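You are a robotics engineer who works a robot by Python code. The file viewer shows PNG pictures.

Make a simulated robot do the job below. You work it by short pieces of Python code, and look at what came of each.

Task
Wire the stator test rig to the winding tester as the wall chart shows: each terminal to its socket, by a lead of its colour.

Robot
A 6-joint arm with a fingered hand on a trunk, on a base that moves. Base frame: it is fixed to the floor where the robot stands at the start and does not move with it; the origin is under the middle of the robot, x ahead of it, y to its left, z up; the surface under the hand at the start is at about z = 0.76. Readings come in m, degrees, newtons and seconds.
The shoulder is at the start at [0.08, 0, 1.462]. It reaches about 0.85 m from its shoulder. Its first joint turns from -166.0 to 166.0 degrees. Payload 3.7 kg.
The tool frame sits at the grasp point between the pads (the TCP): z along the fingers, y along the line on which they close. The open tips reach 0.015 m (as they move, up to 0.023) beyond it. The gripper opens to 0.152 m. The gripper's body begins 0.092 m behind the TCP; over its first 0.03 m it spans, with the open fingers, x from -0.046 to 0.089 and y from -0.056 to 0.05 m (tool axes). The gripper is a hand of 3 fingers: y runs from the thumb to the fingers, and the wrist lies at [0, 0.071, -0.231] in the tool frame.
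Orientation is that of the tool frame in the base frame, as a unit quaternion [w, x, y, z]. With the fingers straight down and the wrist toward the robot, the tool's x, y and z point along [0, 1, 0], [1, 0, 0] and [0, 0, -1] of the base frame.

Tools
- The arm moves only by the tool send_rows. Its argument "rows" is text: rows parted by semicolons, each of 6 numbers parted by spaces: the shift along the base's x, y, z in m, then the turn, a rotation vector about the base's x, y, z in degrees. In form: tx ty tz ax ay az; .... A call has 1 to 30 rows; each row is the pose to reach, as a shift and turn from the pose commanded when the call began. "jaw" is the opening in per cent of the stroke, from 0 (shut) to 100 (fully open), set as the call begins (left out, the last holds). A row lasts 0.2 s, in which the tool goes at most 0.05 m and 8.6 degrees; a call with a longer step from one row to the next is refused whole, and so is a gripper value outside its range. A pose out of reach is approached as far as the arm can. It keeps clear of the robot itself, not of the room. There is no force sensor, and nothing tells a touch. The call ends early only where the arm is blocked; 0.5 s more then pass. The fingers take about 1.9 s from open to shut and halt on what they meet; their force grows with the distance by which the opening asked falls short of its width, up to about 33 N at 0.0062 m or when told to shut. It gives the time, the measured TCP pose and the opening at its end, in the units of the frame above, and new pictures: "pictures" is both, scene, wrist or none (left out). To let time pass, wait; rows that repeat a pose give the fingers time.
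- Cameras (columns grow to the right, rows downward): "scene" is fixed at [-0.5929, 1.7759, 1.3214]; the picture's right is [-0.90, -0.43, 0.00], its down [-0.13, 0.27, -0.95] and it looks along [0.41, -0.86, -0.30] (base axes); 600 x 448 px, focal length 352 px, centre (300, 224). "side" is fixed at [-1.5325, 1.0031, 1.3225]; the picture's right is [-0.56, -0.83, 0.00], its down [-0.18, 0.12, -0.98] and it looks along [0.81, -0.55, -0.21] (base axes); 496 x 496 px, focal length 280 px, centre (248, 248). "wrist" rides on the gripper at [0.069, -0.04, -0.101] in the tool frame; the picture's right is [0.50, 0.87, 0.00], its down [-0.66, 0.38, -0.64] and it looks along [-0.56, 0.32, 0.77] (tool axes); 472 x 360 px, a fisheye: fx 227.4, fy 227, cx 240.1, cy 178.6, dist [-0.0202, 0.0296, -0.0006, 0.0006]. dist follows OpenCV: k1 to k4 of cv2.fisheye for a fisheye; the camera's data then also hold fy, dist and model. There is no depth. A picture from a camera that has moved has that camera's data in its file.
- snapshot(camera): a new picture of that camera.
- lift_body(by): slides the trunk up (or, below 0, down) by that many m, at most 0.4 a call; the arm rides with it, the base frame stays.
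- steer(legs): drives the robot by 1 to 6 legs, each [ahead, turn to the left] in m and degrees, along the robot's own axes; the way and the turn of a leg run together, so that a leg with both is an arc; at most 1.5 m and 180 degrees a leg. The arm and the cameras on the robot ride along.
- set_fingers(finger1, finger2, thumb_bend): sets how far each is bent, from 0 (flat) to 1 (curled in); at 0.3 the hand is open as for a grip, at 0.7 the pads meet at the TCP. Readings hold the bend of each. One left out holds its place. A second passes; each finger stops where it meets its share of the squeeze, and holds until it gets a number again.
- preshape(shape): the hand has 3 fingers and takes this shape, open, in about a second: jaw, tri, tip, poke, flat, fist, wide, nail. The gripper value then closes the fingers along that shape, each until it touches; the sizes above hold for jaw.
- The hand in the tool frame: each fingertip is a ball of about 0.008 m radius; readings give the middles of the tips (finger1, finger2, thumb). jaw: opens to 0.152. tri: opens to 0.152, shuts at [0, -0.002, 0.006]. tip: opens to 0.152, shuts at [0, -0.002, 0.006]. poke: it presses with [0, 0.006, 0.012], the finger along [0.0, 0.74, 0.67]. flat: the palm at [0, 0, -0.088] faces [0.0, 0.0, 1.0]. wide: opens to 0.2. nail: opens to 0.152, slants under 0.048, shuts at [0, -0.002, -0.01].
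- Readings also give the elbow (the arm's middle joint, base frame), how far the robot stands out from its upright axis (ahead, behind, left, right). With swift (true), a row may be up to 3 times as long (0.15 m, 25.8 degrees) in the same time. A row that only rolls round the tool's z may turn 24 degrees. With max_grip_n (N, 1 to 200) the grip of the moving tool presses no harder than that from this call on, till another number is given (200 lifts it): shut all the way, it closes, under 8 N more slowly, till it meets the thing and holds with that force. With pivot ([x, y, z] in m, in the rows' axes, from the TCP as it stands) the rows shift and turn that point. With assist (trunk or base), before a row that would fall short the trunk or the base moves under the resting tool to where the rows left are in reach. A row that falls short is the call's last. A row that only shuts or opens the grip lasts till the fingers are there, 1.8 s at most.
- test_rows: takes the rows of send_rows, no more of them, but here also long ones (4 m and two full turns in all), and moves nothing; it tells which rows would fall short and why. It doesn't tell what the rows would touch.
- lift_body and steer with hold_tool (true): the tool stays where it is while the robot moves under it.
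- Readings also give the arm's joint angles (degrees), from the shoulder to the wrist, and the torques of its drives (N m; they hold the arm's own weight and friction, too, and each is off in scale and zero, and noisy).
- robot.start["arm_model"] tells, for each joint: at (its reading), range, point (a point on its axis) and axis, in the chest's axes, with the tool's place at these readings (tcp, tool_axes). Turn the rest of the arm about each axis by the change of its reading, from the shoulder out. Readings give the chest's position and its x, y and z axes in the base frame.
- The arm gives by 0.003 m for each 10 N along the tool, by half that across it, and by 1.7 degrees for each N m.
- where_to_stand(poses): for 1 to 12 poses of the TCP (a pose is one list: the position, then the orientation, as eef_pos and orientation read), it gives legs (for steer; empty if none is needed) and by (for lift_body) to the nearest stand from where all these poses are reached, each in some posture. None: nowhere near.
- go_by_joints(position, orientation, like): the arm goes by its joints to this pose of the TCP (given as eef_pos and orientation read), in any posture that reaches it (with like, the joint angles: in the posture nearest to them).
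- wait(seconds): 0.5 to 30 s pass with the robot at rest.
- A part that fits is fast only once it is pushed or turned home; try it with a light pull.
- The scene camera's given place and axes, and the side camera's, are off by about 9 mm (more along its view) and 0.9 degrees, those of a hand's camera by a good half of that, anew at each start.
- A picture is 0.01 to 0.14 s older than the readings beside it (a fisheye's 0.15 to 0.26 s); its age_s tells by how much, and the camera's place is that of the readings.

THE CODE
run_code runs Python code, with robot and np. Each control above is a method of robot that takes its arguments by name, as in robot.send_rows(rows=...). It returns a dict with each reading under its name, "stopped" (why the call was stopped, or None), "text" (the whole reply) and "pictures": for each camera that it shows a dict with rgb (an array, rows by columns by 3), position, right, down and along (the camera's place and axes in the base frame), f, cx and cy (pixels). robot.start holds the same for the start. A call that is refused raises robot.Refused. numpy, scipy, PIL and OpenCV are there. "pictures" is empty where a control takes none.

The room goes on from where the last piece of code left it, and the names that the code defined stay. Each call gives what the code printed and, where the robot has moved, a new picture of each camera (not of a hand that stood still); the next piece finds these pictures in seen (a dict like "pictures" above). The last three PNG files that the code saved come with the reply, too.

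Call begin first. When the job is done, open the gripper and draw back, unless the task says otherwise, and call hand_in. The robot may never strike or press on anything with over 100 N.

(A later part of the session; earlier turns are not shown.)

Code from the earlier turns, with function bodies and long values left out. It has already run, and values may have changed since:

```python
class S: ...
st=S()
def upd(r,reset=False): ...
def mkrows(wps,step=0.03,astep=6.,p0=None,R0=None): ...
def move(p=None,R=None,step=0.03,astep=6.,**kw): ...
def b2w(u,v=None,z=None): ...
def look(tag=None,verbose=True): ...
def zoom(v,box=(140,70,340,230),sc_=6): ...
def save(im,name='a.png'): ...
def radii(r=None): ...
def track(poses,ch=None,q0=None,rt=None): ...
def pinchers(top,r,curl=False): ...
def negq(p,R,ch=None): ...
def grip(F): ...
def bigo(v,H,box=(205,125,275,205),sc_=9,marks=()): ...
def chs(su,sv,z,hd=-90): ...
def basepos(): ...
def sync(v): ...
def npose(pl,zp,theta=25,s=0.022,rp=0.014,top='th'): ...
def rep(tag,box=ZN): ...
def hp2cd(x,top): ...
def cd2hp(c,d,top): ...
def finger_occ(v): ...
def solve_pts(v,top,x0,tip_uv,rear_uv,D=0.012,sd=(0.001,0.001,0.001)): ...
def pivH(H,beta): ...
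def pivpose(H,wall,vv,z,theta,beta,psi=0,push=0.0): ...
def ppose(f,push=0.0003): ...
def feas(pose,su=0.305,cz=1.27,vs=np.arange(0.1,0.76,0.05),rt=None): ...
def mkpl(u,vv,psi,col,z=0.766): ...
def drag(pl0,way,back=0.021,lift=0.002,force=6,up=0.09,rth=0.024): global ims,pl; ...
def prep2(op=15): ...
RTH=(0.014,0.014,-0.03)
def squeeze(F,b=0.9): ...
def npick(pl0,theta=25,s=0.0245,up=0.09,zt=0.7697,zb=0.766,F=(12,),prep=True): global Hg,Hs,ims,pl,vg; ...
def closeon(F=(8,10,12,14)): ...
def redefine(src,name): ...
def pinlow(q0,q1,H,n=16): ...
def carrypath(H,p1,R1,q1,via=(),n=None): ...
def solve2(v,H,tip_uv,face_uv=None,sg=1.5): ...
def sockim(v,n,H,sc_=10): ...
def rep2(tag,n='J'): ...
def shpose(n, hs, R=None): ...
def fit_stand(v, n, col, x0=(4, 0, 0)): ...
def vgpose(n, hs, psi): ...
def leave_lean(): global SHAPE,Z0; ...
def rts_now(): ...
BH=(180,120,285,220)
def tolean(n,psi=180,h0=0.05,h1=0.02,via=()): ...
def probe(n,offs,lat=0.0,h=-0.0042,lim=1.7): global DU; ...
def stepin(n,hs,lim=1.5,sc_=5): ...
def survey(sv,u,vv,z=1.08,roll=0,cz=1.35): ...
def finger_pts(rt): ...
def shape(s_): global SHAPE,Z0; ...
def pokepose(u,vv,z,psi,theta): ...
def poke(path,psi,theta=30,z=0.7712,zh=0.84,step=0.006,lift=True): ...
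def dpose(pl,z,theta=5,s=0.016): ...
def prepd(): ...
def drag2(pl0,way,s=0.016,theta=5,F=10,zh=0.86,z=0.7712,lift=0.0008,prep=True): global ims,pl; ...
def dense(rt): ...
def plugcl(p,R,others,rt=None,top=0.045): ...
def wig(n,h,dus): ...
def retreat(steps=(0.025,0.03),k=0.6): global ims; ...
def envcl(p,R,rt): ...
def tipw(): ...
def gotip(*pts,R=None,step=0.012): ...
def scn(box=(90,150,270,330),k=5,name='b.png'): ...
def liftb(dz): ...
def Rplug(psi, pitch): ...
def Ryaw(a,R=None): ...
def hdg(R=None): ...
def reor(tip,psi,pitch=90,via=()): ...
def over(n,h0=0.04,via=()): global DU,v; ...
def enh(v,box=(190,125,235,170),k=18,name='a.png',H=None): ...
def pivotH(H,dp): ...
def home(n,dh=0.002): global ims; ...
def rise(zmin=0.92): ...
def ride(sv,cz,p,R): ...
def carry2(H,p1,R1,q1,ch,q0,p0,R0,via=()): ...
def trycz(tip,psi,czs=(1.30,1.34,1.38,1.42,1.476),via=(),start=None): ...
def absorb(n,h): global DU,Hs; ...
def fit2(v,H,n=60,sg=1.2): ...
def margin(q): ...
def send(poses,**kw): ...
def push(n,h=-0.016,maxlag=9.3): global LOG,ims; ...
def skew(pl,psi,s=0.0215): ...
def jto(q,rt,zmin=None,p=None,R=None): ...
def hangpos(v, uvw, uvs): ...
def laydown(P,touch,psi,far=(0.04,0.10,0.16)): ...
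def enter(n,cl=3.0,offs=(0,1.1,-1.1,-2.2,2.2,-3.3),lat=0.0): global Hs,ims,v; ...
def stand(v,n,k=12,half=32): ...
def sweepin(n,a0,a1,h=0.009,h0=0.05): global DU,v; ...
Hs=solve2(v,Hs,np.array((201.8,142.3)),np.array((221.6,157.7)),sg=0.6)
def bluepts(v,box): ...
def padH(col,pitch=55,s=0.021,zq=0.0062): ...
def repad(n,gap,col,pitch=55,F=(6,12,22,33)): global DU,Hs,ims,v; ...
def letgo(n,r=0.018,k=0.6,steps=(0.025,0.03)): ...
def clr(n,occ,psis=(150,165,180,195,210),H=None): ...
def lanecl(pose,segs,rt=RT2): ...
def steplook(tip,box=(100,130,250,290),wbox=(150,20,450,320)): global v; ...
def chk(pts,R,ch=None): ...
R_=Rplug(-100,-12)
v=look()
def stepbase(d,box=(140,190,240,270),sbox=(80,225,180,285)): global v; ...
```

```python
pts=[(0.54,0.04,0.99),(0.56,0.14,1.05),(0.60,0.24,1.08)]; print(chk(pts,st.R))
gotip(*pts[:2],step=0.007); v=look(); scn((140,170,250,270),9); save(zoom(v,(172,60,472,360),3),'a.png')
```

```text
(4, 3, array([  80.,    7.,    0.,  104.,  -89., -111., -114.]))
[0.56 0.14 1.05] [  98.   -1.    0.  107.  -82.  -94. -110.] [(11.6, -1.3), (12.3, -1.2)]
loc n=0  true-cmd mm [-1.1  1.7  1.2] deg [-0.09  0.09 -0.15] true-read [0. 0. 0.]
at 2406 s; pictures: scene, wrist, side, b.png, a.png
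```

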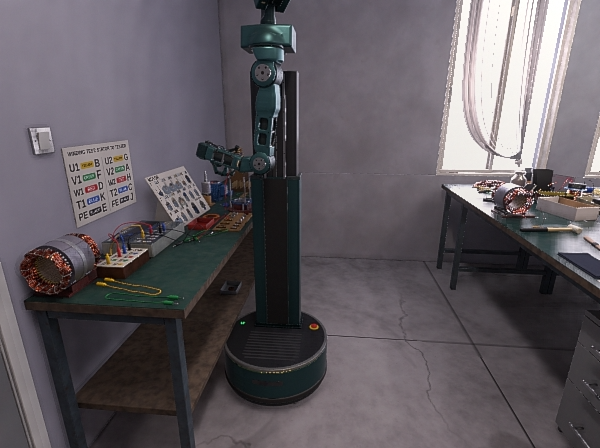

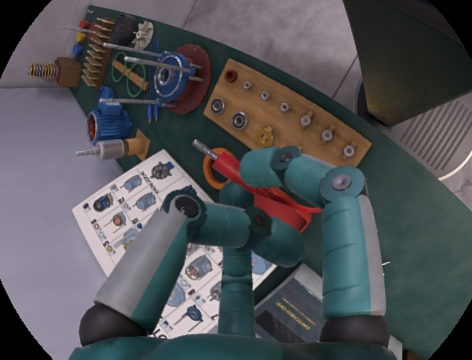

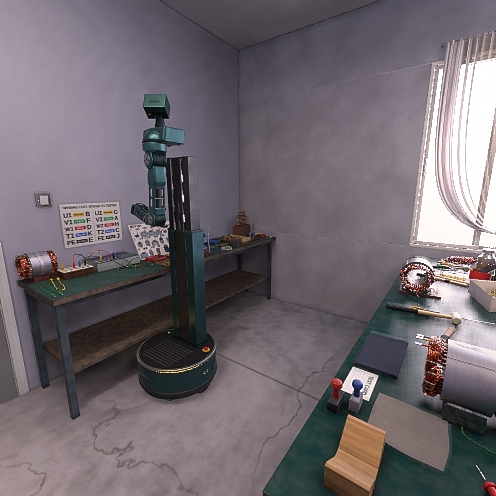

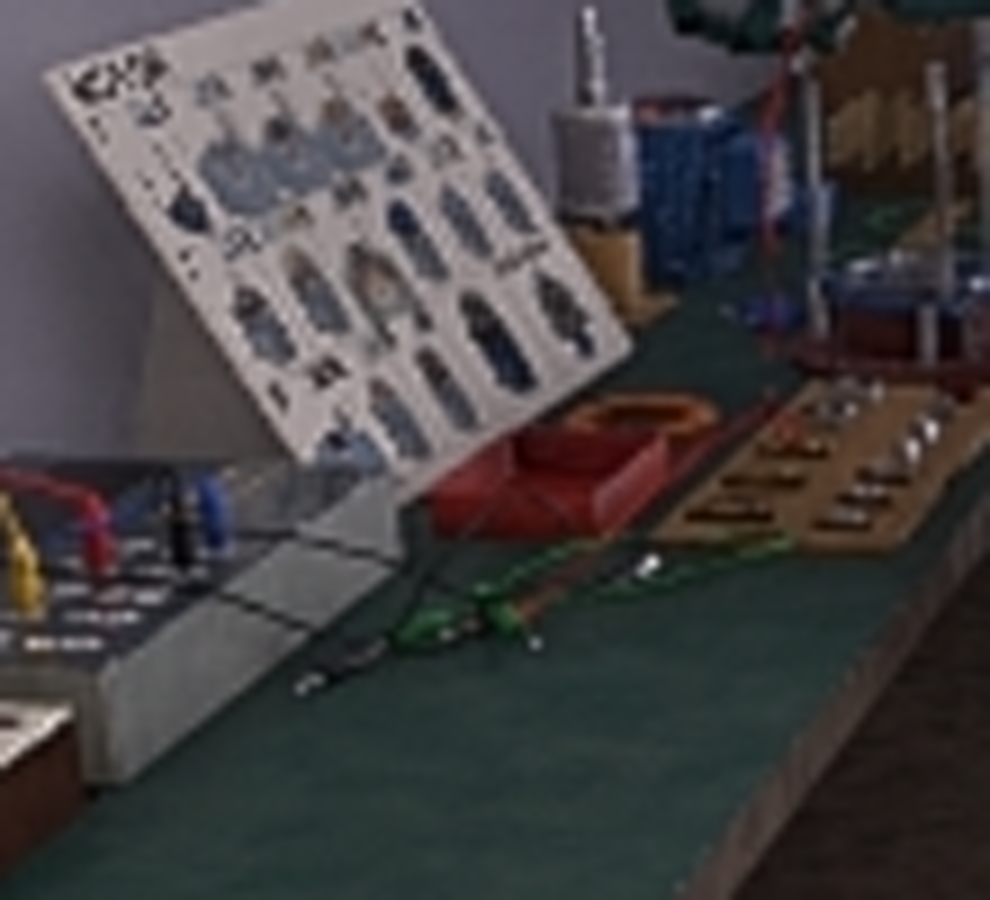

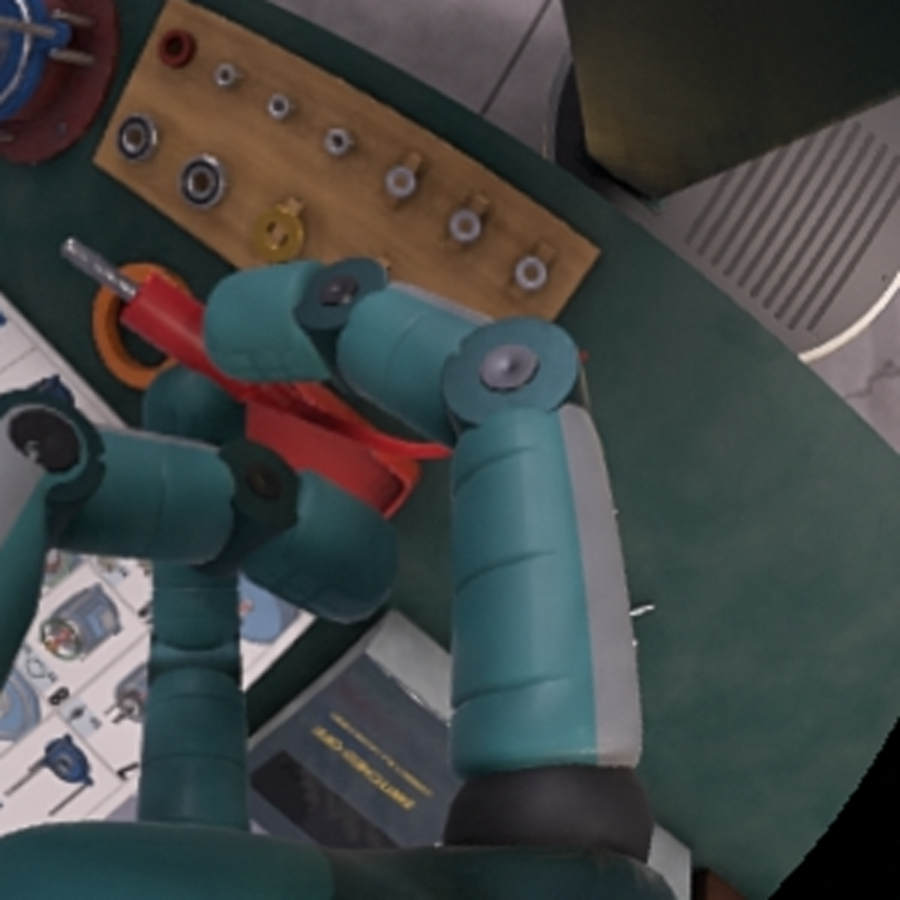

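```python
R_=Rplug(-85,-15); pts=[(0.60,0.22,1.12),(0.64,0.27,1.19)]; print(chk(pts+[(0.68,0.30,1.28)],R_))
gotip(*pts,R=R_,step=0.007); v=look(); scn((130,140,250,270),8); save(zoom(v,(172,60,472,360),3),'a.png')
```

```text
(9, 2, array([  70.,   31.,    0.,  113., -103., -106., -148.]))
[0.64 0.27 1.19] [  73.   15.    0.  116.  -97. -106. -135.] [(11.6, -1.3), (12.3, -1.2)]
loc n=2 med px 0.07 true-cmd mm [-0.3  2.   0.8] deg [-0.09 -0.27 -0.14] true-read [ 1.5 -0.1 -0.4]
at 2414 s; pictures: scene, wrist, side, b.png, a.png
```

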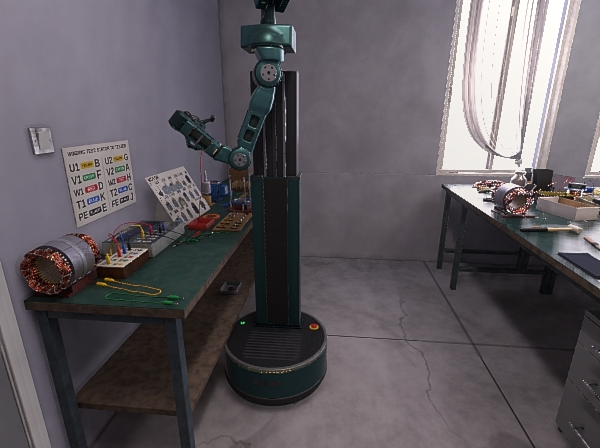

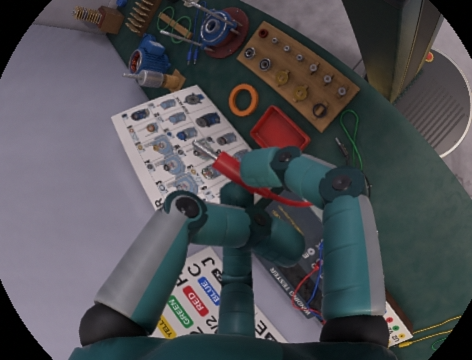

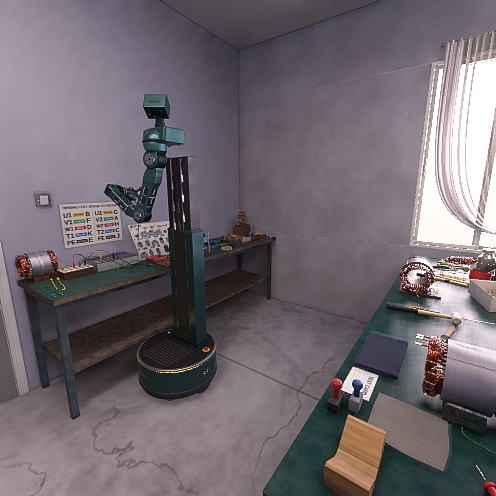

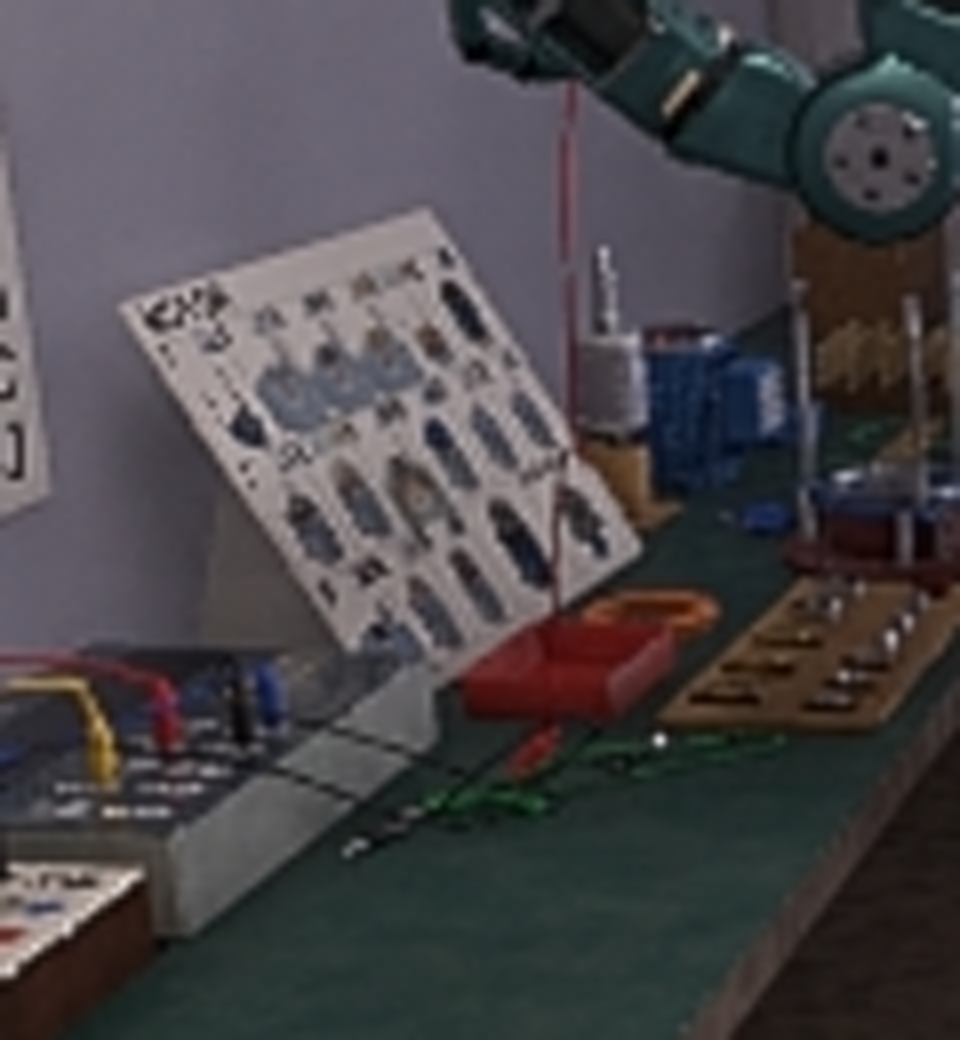

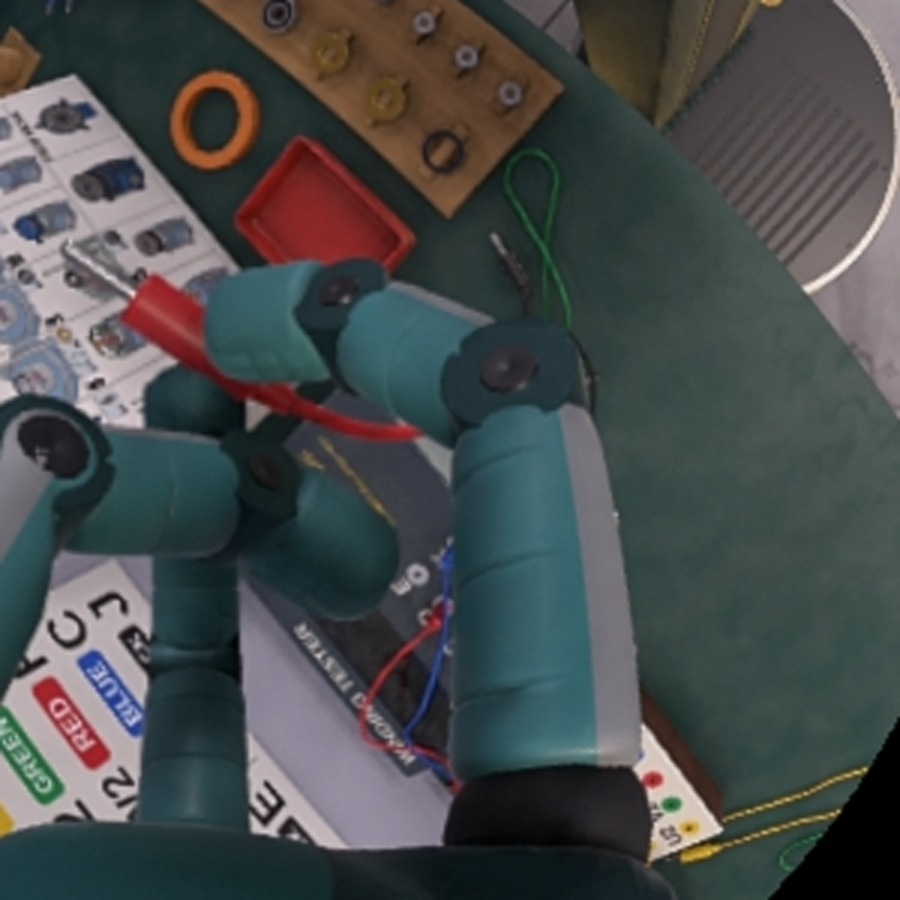

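```python
gotip((0.66,0.29,1.29),step=0.007); st.r=robot.wait(seconds=1); v=look(); scn((130,140,250,270),8)
def chk2(pts,R,sv,cz=1.476):
    ch=chs(0.315,sv,cz,90); p0=b2w(*pts[0])-R@Hs['tip']; q0=negq(p0,R,ch)
    if q0 is None: return None
    ps=mkrows([(b2w(np.array(x,float))-R@Hs['tip'],R) for x in pts[1:]],0.012,p0=p0,R0=R); tr=track(ps,ch,q0,RTH)
    return None if not tr else (round(min(tr['margin'],margin(q0))),round(tr['jump']),q0.round(),tr['q'])
for sv in (0.62,0.70):
  for psi in (-85,-60,-30,0):
    for pit in (-15,0):
        print(sv,psi,pit,chk2([(0.54,0.75,1.27),(0.54,0.75,1.22),(0.535,0.55,1.08)],Rplug(psi,pit),sv))
```

```text
[0.66 0.29 1.29] [  71.   30.    0.  119. -103. -104. -153.] [(11.6, -1.3), (12.3, -1.2)]
loc n=4 med px 0.02 true-cmd mm [0.1 0.7 0.9] deg [-0.01 -0.23 -0.11] true-read [ 0.4 -0.   0.2]
0.62 -85 -15 None
0.62 -85 0 None
0.62 -60 -15 None
0.62 -60 0 None
0.62 -30 -15 (-2, 3, array([   4.,   17.,    0.,  138., -115., -107., -161.]), array([  12.,  -39.,    0.,  137.,  -88., -112., -100.]))
0.62 -30 0 None
0.62 0 -15 None
0.62 0 0 None
0.7 -85 -15 None
0.7 -85 0 None
0.7 -60 -15 (-4, 3, array([  23.,   20.,    0.,  132., -125., -113., -161.]), array([  56.,  -27.,    0.,  132.,  -87.,  -99., -109.]))
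0.7 -60 0 None
0.7 -30 -15 None
0.7 -30 0 None
0.7 0 -15 None
0.7 0 0 None
at 2419 s; pictures: scene, wrist, side, b.png
```

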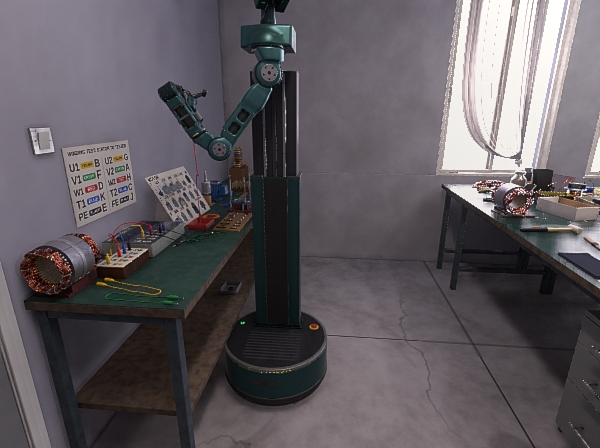

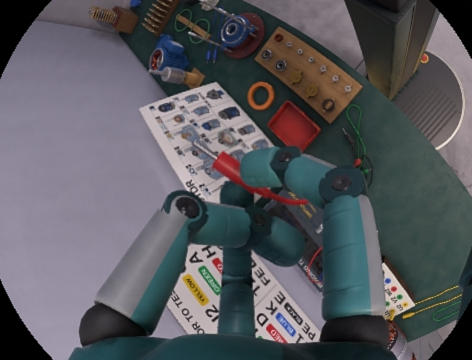

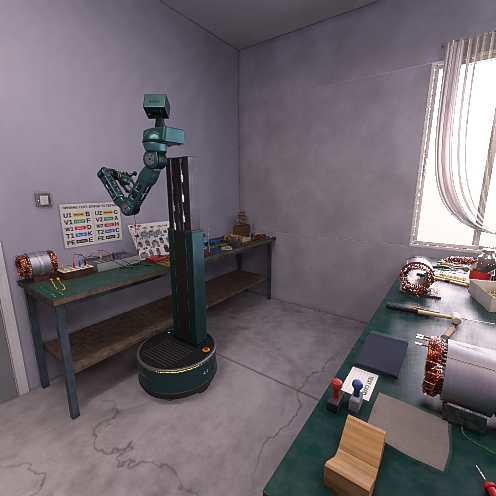

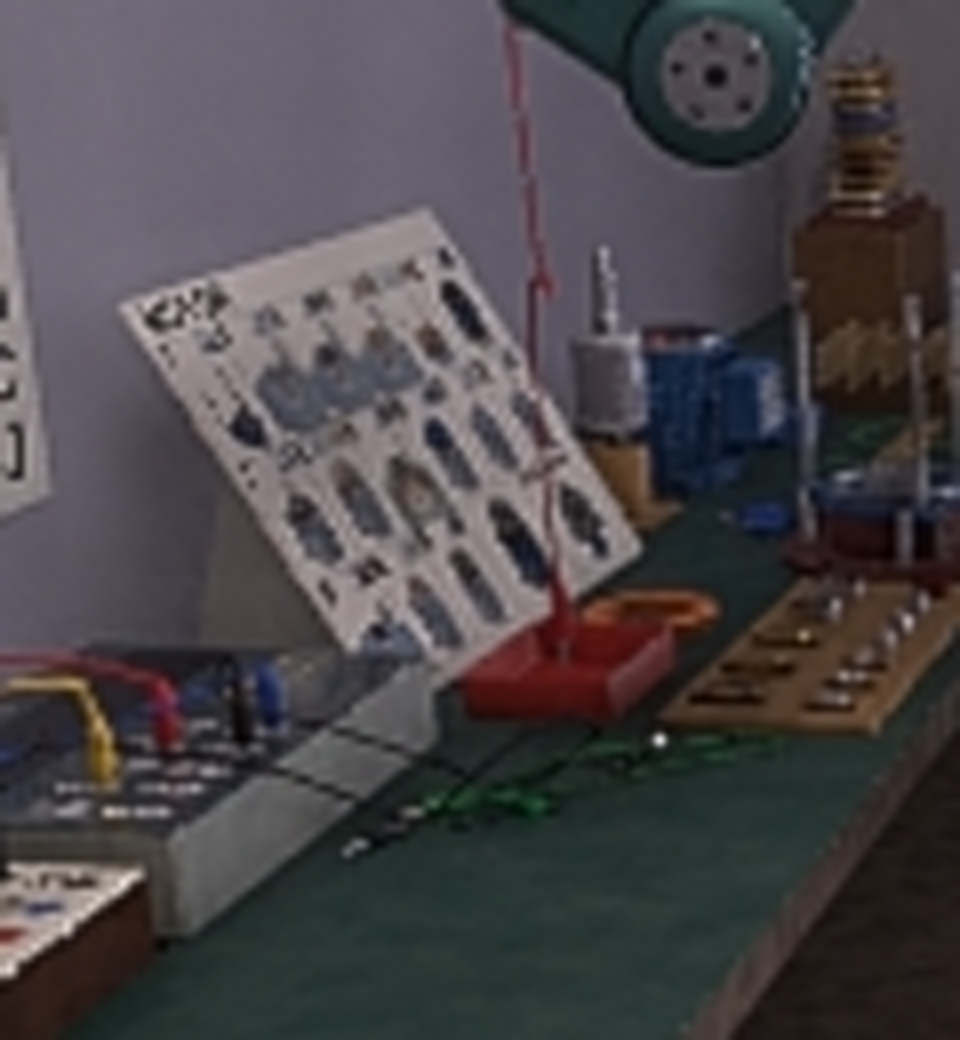

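```python
for sv in (0.72,):
  for tu,tv in ((0.60,0.70),(0.62,0.72),(0.58,0.66),(0.64,0.74)):
    for psi in (-75,-60,-45,-30):
        for pit in (-15,-28):
            o=chk2([(tu,tv,1.245),(tu,tv,1.20),(0.55,0.55,1.05)],Rplug(psi,pit),sv)
            if o and o[0]>1: print(sv,tu,tv,psi,pit,o)
```

```text
0.72 0.6 0.7 -60 -15 (6, 3, array([  41.,   12.,    0.,  136., -107., -106., -154.]), array([  67.,  -27.,    0.,  126.,  -84.,  -88., -103.]))
0.72 0.6 0.7 -60 -28 (8, 2, array([  37.,    6.,    0.,  129., -115., -103., -142.]), array([ 59., -26.,   0., 112., -97., -96., -90.]))
0.72 0.6 0.7 -45 -28 (7, 4, array([  31.,   -4.,    0.,  140., -108.,  -97., -141.]), array([  61.,  -38.,    0.,  117., -100.,  -80.,  -81.]))
0.72 0.62 0.72 -60 -15 (6, 3, array([  41.,   16.,    0.,  130., -106., -107., -152.]), array([  67.,  -27.,    0.,  126.,  -84.,  -88., -103.]))
0.72 0.62 0.72 -60 -28 (8, 2, array([  38.,   10.,    0.,  123., -114., -103., -140.]), array([ 59., -26.,   0., 112., -97., -96., -90.]))
0.72 0.62 0.72 -45 -15 (4, 5, array([  37.,    8.,    0.,  143.,  -98., -100., -155.]), array([ 74., -38.,   0., 130., -83., -66., -98.]))
0.72 0.62 0.72 -45 -28 (11, 4, array([  33.,    0.,    0.,  136., -107.,  -96., -141.]), array([  61.,  -38.,    0.,  117., -100.,  -80.,  -81.]))
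0.72 0.58 0.66 -75 -15 (2, 3, array([  50.,   14.,    0.,  133., -112., -110., -154.]), array([  68.,  -15.,    0.,  118.,  -87., -102., -106.]))
0.72 0.58 0.66 -75 -28 (3, 2, array([  47.,    8.,    0.,  125., -119., -107., -143.]), array([  63.,  -15.,    0.,  105.,  -98., -106.,  -95.]))
0.72 0.58 0.66 -60 -15 (2, 3, array([  44.,    7.,    0.,  145., -106., -104., -157.]), array([  67.,  -27.,    0.,  126.,  -84.,  -88., -103.]))
0.72 0.58 0.66 -60 -28 (9, 3, array([  40.,   -1.,    0.,  137., -113., -101., -143.]), array([ 59., -26.,   0., 112., -97., -96., -90.]))
0.72 0.64 0.74 -60 -15 (5, 3, array([  42.,   19.,    0.,  124., -105., -107., -149.]), array([  67.,  -27.,    0.,  126.,  -84.,  -88., -103.]))
0.72 0.64 0.74 -60 -28 (8, 2, array([  39.,   14.,    0.,  117., -113., -104., -138.]), array([ 59., -26.,   0., 112., -97., -96., -90.]))
0.72 0.64 0.74 -45 -15 (9, 5, array([  38.,   12.,    0.,  137.,  -97., -100., -153.]), array([ 74., -38.,   0., 130., -83., -66., -98.]))
0.72 0.64 0.74 -45 -28 (17, 4, array([  34.,    4.,    0.,  130., -106.,  -95., -139.]), array([  61.,  -38.,    0.,  117., -100.,  -80.,  -81.]))
at 2419 s; pictures: none, as the robot has not moved
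```

```python
print(basepos()); d=0.715-basepos()['sv']
r=robot.steer(legs=[[float(d),0]]); upd(r,True); print(r['stopped'],basepos(),tipw().round(3))
gotip((0.60,0.71,1.27),R=Rplug(-60,-22),step=0.006); st.r=robot.wait(seconds=2); v=look(); 
if v['nf']>=5: sync(v)
scn((100,130,250,310),6); print(radii())
```

```text
{'u': np.float64(0.316), 'v': np.float64(0.337), 'hd': 90.5, 'su': np.float64(0.315), 'sv': np.float64(0.417), 'z': np.float64(1.477)}
None {'u': np.float64(0.313), 'v': np.float64(0.636), 'hd': 90.1, 'su': np.float64(0.315), 'sv': np.float64(0.712), 'z': np.float64(1.477)} [0.657 0.586 1.292]
[0.6  0.71 1.27] [  37.   14.    0.  132. -114. -103. -153.] [(11.6, -1.3), (12.3, -1.2)]
loc n=3 med px 0.05 true-cmd mm [ 1.   4.  -0.6] deg [-0.08  0.07 -0.16] true-read [ 0.4  0.6 -0. ]
[(11.6, -1.3), (12.3, -1.2), (-29.7, -39.7)]
at 2430 s; pictures: scene, wrist, side, b.png
```

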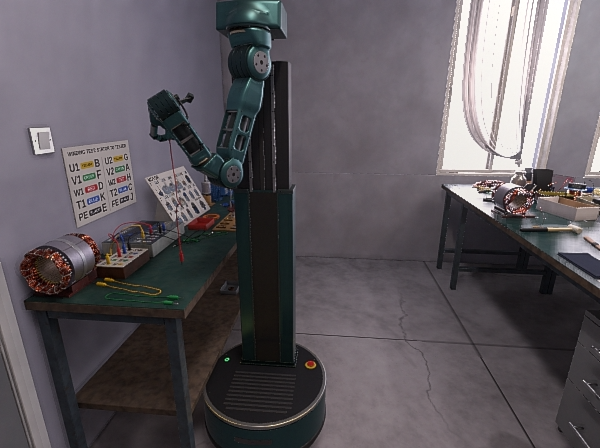

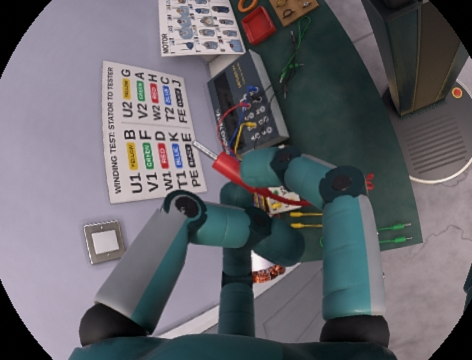

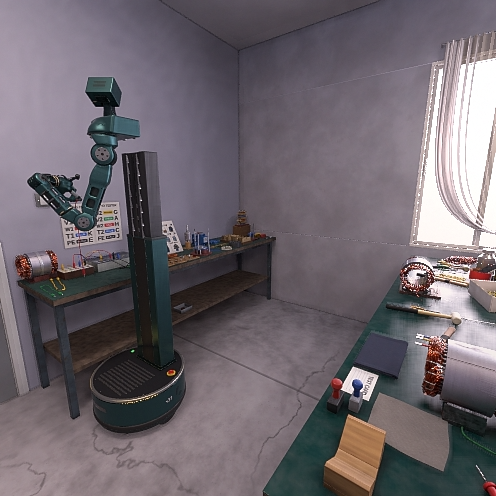

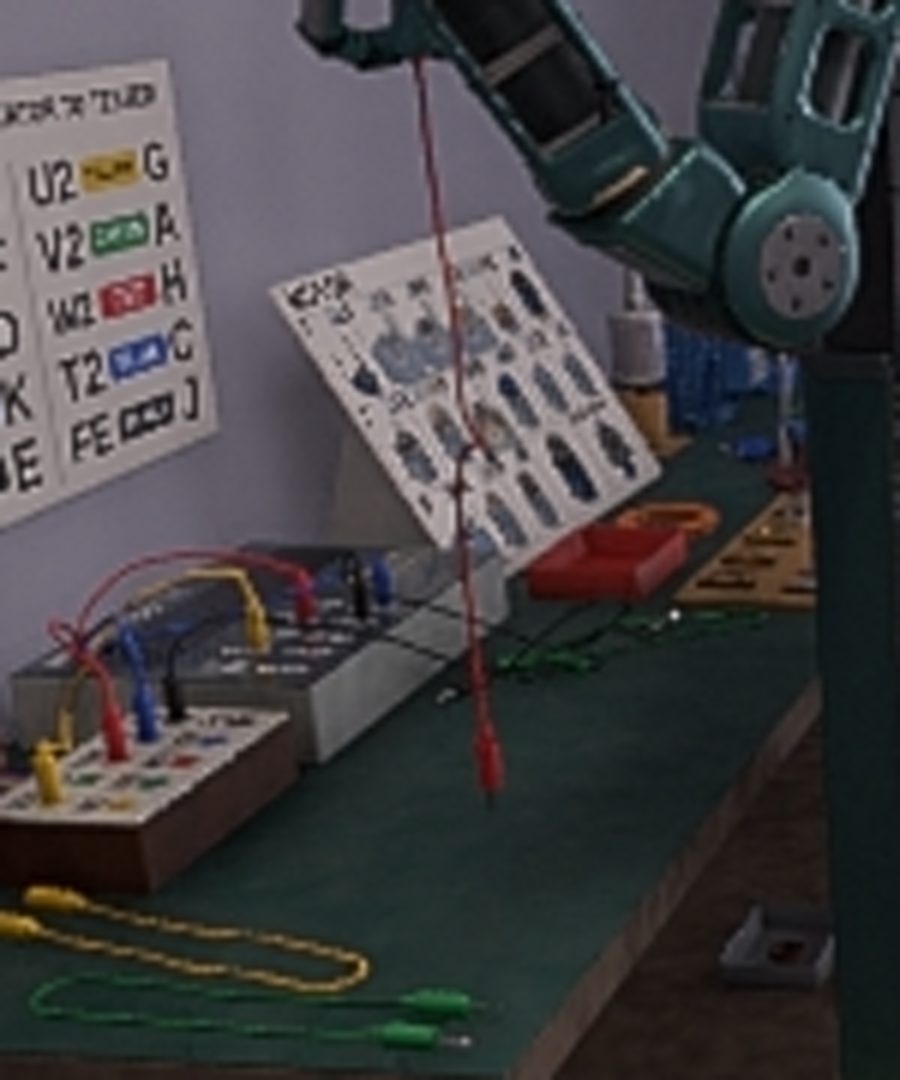

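```python
save(zoom(v,(330,150,400,220),10),'a.png')
P=hangpos(v,(369,186),(181.3,261.6))
```

```text
face [0.575 0.787 0.833] hang 0.455
at 2430 s; pictures: a.png
```

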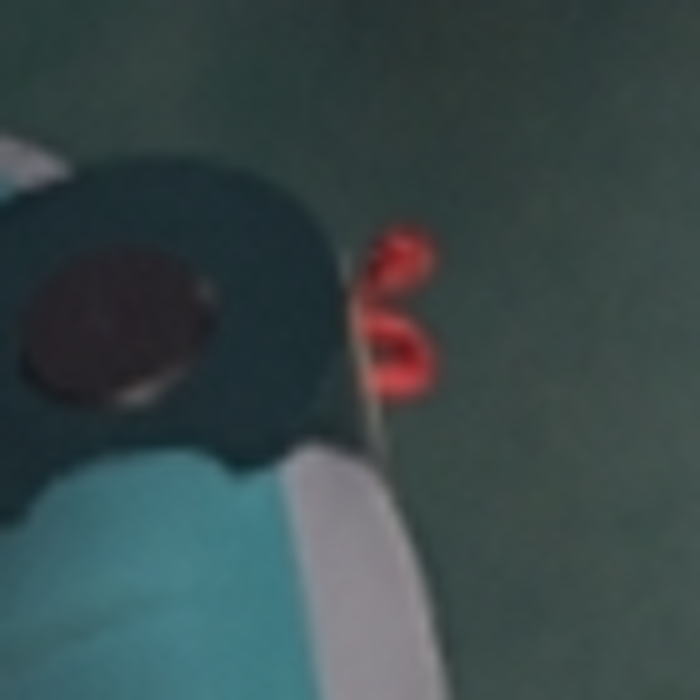

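```python
P=hangpos(v,(370,176),(181.3,261.6))
laydown(P,(0.572,0.775),82)
print(chk([(0.54,0.47,0.98)],Rplug(-80,-5)))
gotip((0.54,0.47,0.98),R=Rplug(-80,-5),step=0.008); liftb(-0.095); v=look(); scn((100,180,250,310),7)
```

```text
face [0.575 0.769 0.825] hang 0.463
[0.597 0.716 1.258] [  36.   12.    0.  130. -114. -105. -150.] [(11.6, -1.3), (12.3, -1.2)]
[0.575 0.558 1.123] [  62.  -21.    0.  131.  -92.  -92. -114.] [(11.6, -1.3), (12.3, -1.2)]
(17, 2, array([  95.,  -15.,    0.,  112.,  -74.,  -82., -104.]))
[0.54 0.47 0.98] [  95.  -15.    0.  111.  -74.  -82. -104.] [(11.6, -1.3), (12.3, -1.2)]
chest 1.381 [0.541 0.473 0.885] [(11.6, -1.3), (12.3, -1.2)]
loc n=1  true-cmd mm [ 0.   0.  -0.3] deg [0. 0. 0.] true-read [0. 0. 0.]
at 2446 s; pictures: scene, wrist, side, b.png
```

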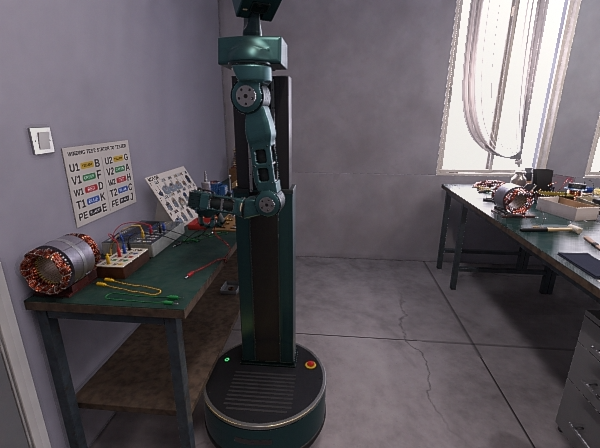

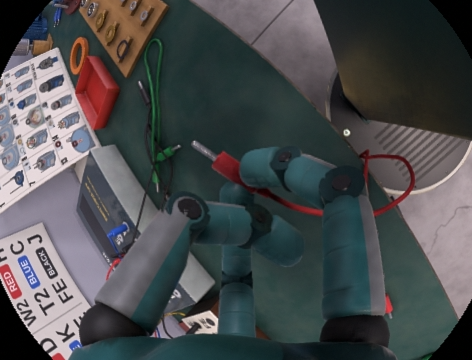

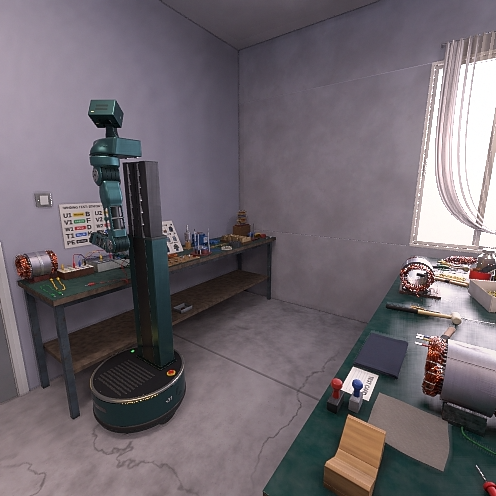

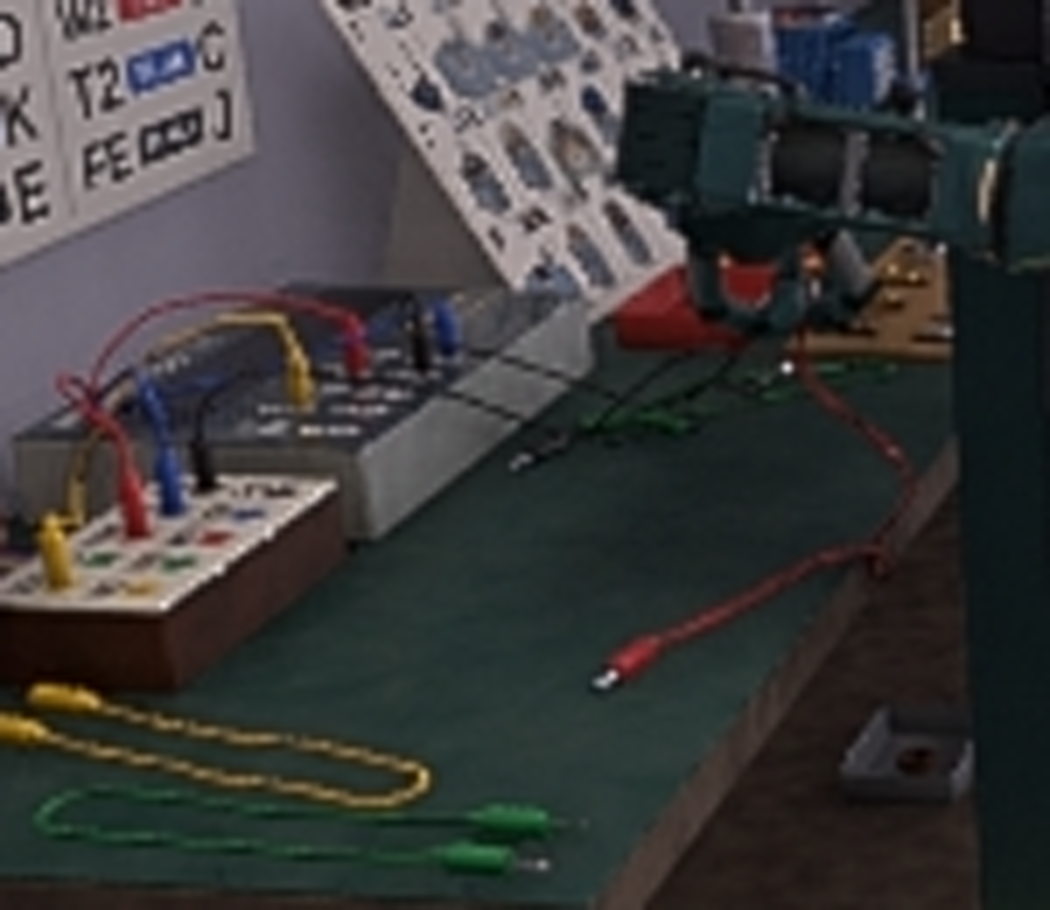

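```python
R_=Rplug(-90,5); print(chk([(0.56,0.40,0.85),(0.54,0.335,0.80)],R_))
gotip((0.56,0.40,0.85),(0.54,0.335,0.80),R=R_,step=0.008); v=look(); scn((100,180,250,310),7); save(zoom(v,(0,0,472,360),2),'a.png')
```

```text
(3, 4, array([ 127.,    2.,    0.,   84.,  -63.,  -60., -107.]))
[0.54  0.335 0.8  ] [ 127.    2.    0.   84.  -63.  -60. -107.] [(11.6, -1.3), (12.3, -1.2)]
loc n=0  true-cmd mm [ 0.7  0.2 -1.2] deg [-0.25 -0.07  0.12] true-read [0. 0. 0.]
at 2452 s; pictures: scene, wrist, side, b.png, a.png
```

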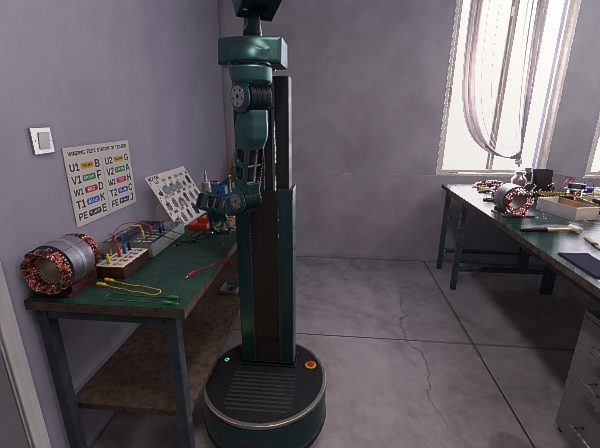

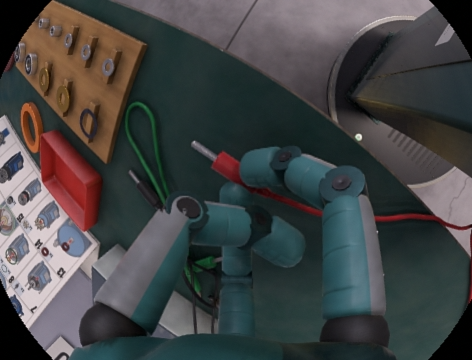

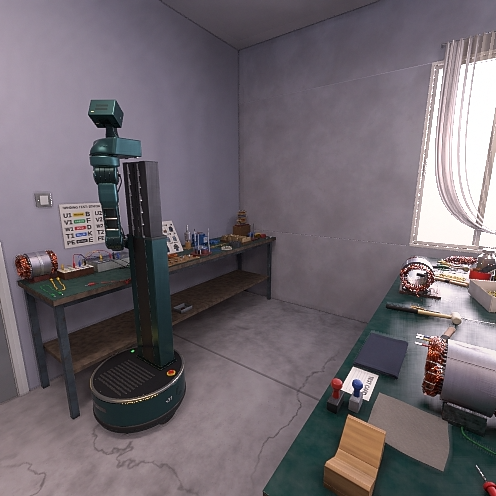

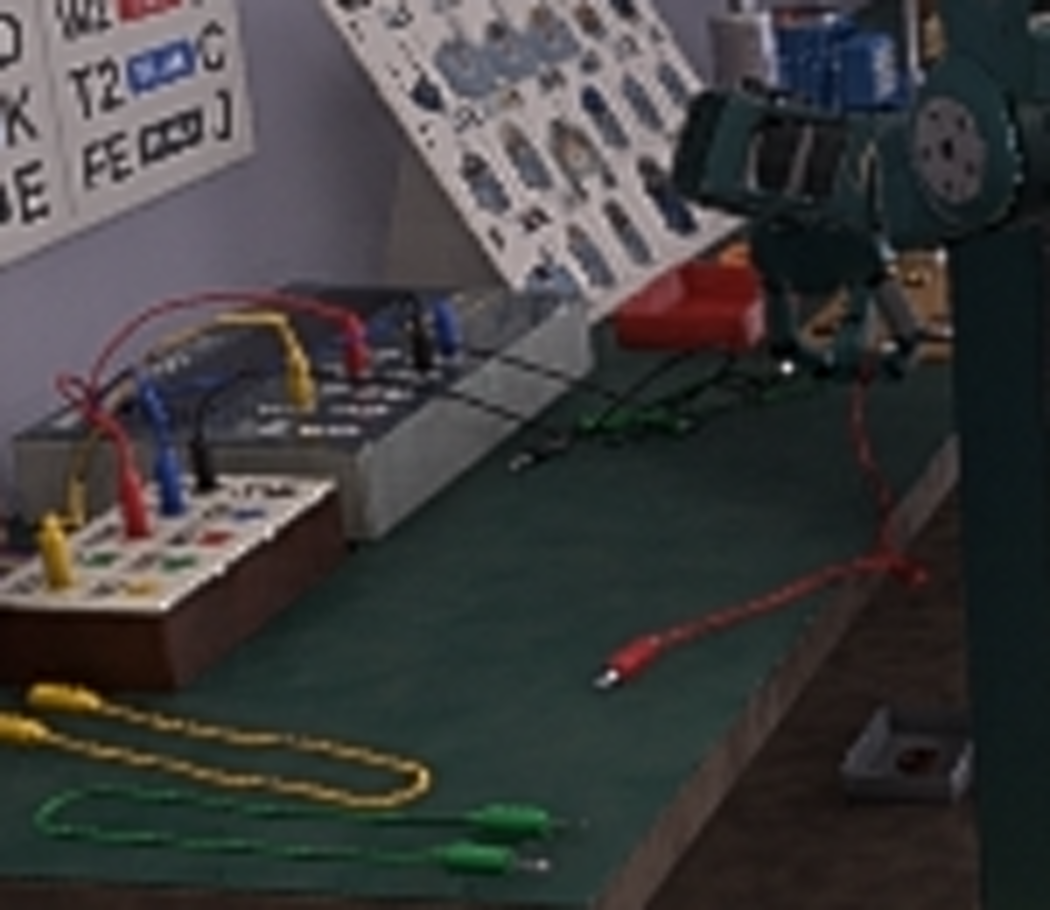

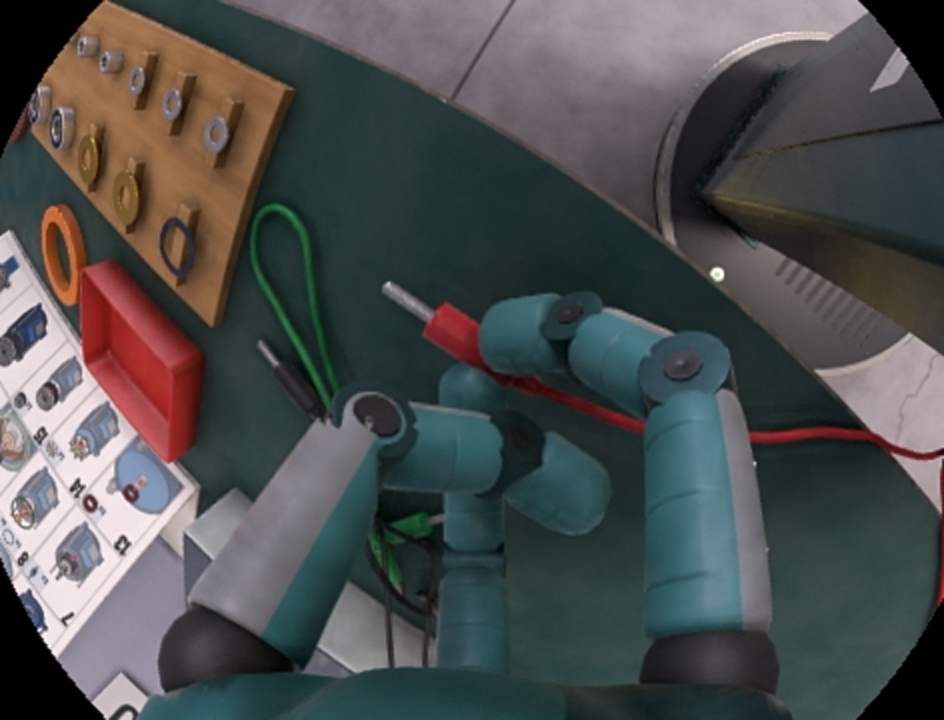

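```python
gotip((0.535,0.335,0.80),step=0.008)
r=robot.steer(legs=[[-0.05,0]]); upd(r,True); print(r['stopped'],tipw().round(3),radii()[:2]); v=look(); scn((100,180,250,310),7); save(zoom(v,(0,0,472,360),2),'a.png')
```

```text
[0.535 0.335 0.8  ] [ 127.    2.    0.   85.  -63.  -59. -107.] [(11.6, -1.3), (12.3, -1.2)]
None [0.536 0.286 0.799] [(11.6, -1.3), (12.3, -1.2)]
loc n=0  true-cmd mm [-0.1  0.   0. ] deg [0. 0. 0.] true-read [0. 0. 0.]
at 2454 s; pictures: scene, wrist, side, b.png, a.png
```

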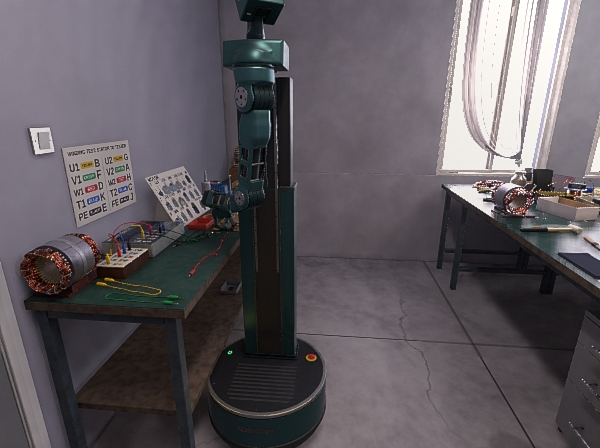

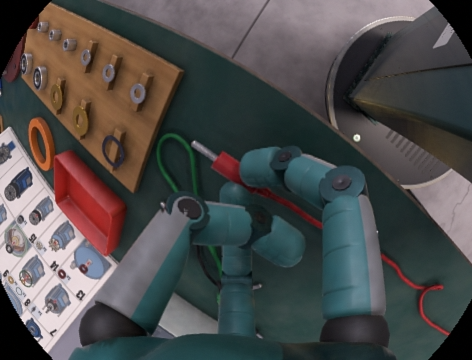

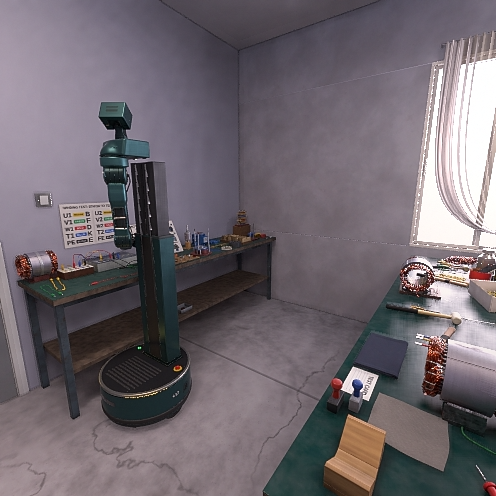

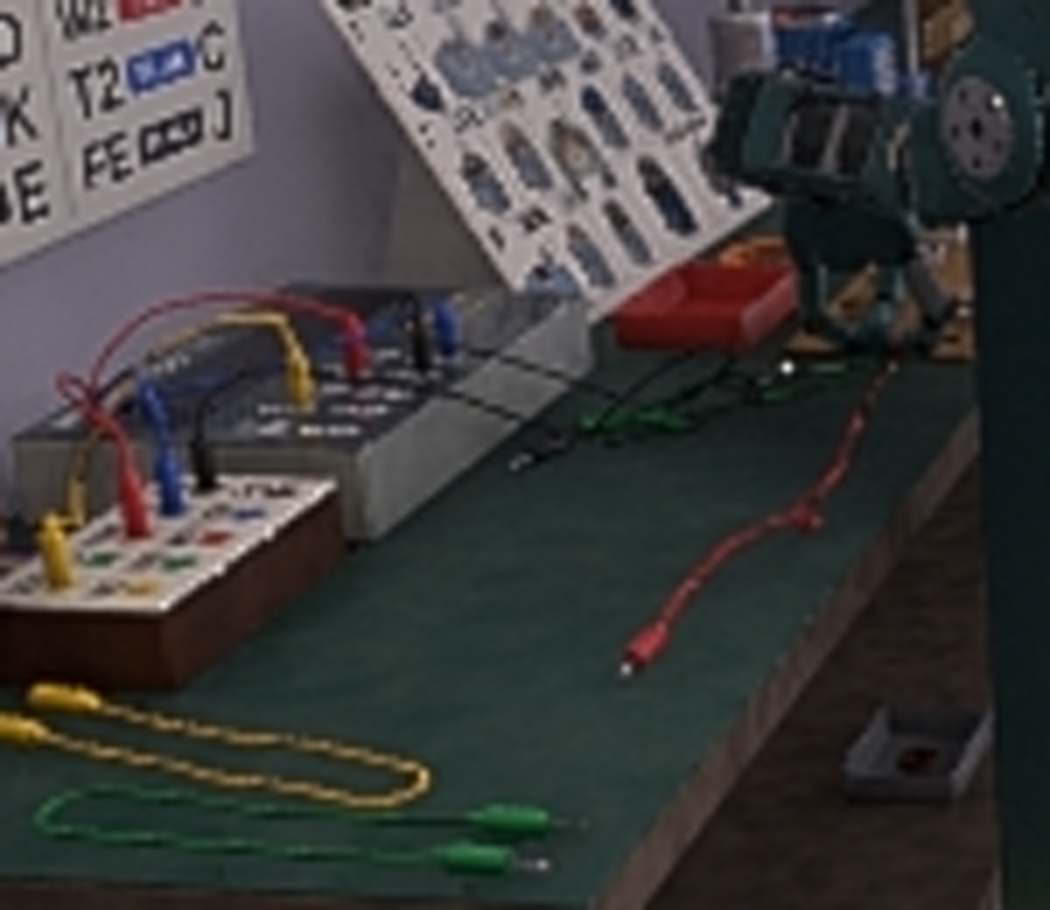

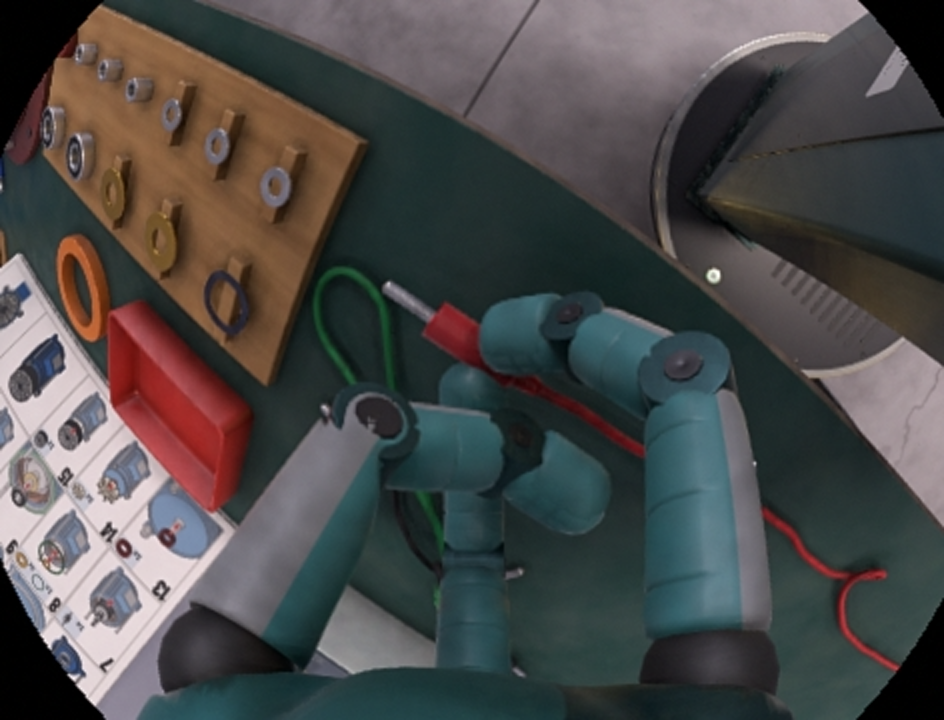

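```python
def setdown(u,vv,psi,pitch=8,gap=0.0015):
    R=Rplug(psi,pitch); S_=dense(RTH); zmin=((S_[:,:3]@R.T)[:,2]-S_[:,3]).min(); p=b2w(u,vv,0.77)-R@Hs['tip']; p[2]=0.76+gap-zmin
    print('tip z',(p+R@Hs['tip'])[2].round(4),'face z',(p+R@Hs['c'])[2].round(4)); ps=mkrows([(p+[0,0,0.012],R),(p,R)],0.005); tr=track(ps,rt=RTH); assert tr and tr['margin']>1 and tr['jump']<20,tr
    assert (p+R@Hs['tip'])[2]>0.7625
    send(ps); grip(200); pinchers('th',0.019); st.r=robot.wait(seconds=0.5); move(st.p+[0,0,0.06],step=0.01)
setdown(0.525,0.292,-92,6); v=look(); save(zoom(v,(0,0,472,360),2),'a.png')
```

```text
tip z 0.7539 face z 0.7558
Traceback (most recent call last):
  File "code320", line 6, in <module>
    setdown(0.525,0.292,-92,6); v=look(); save(zoom(v,(0,0,472,360),2),'a.png')
    ~~~~~~~^^^^^^^^^^^^^^^^^^^
  File "code320", line 4, in setdown
    assert (p+R@Hs['tip'])[2]>0.7625
           ^^^^^^^^^^^^^^^^^^^^^^^^^
AssertionError
at 2454 s; pictures: none, as the robot has not moved
```

```python
def setdown(u,vv,psi,pitch=2,zc=0.768):
    R=Rplug(psi,pitch); p=b2w(u,vv,0.77)-R@Hs['tip']; p[2]=zc-(R@Hs['c'])[2]
    print(envcl(p,R,RTH)); assert envcl(p,R,RTH).get('table',9)>=1
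    ps=mkrows([(p+[0,0,0.012],R),(p,R)],0.005); tr=track(ps,rt=RTH); assert tr and tr['margin']>1 and tr['jump']<20,tr
    send(ps); grip(200); pinchers('th',0.019); st.r=robot.wait(seconds=0.5); move(st.p+[0,0,0.06],step=0.01)
setdown(0.525,0.292,-92); v=look(); save(zoom(v,(0,0,472,360),2),'a.png')
```

```text
{'table': 11}
loc n=0  true-cmd mm [-1.8  0.7  0.3] deg [ 0.24 -0.01  0.06] true-read [0. 0. 0.]
at 2461 s; pictures: scene, wrist, side, a.png
```

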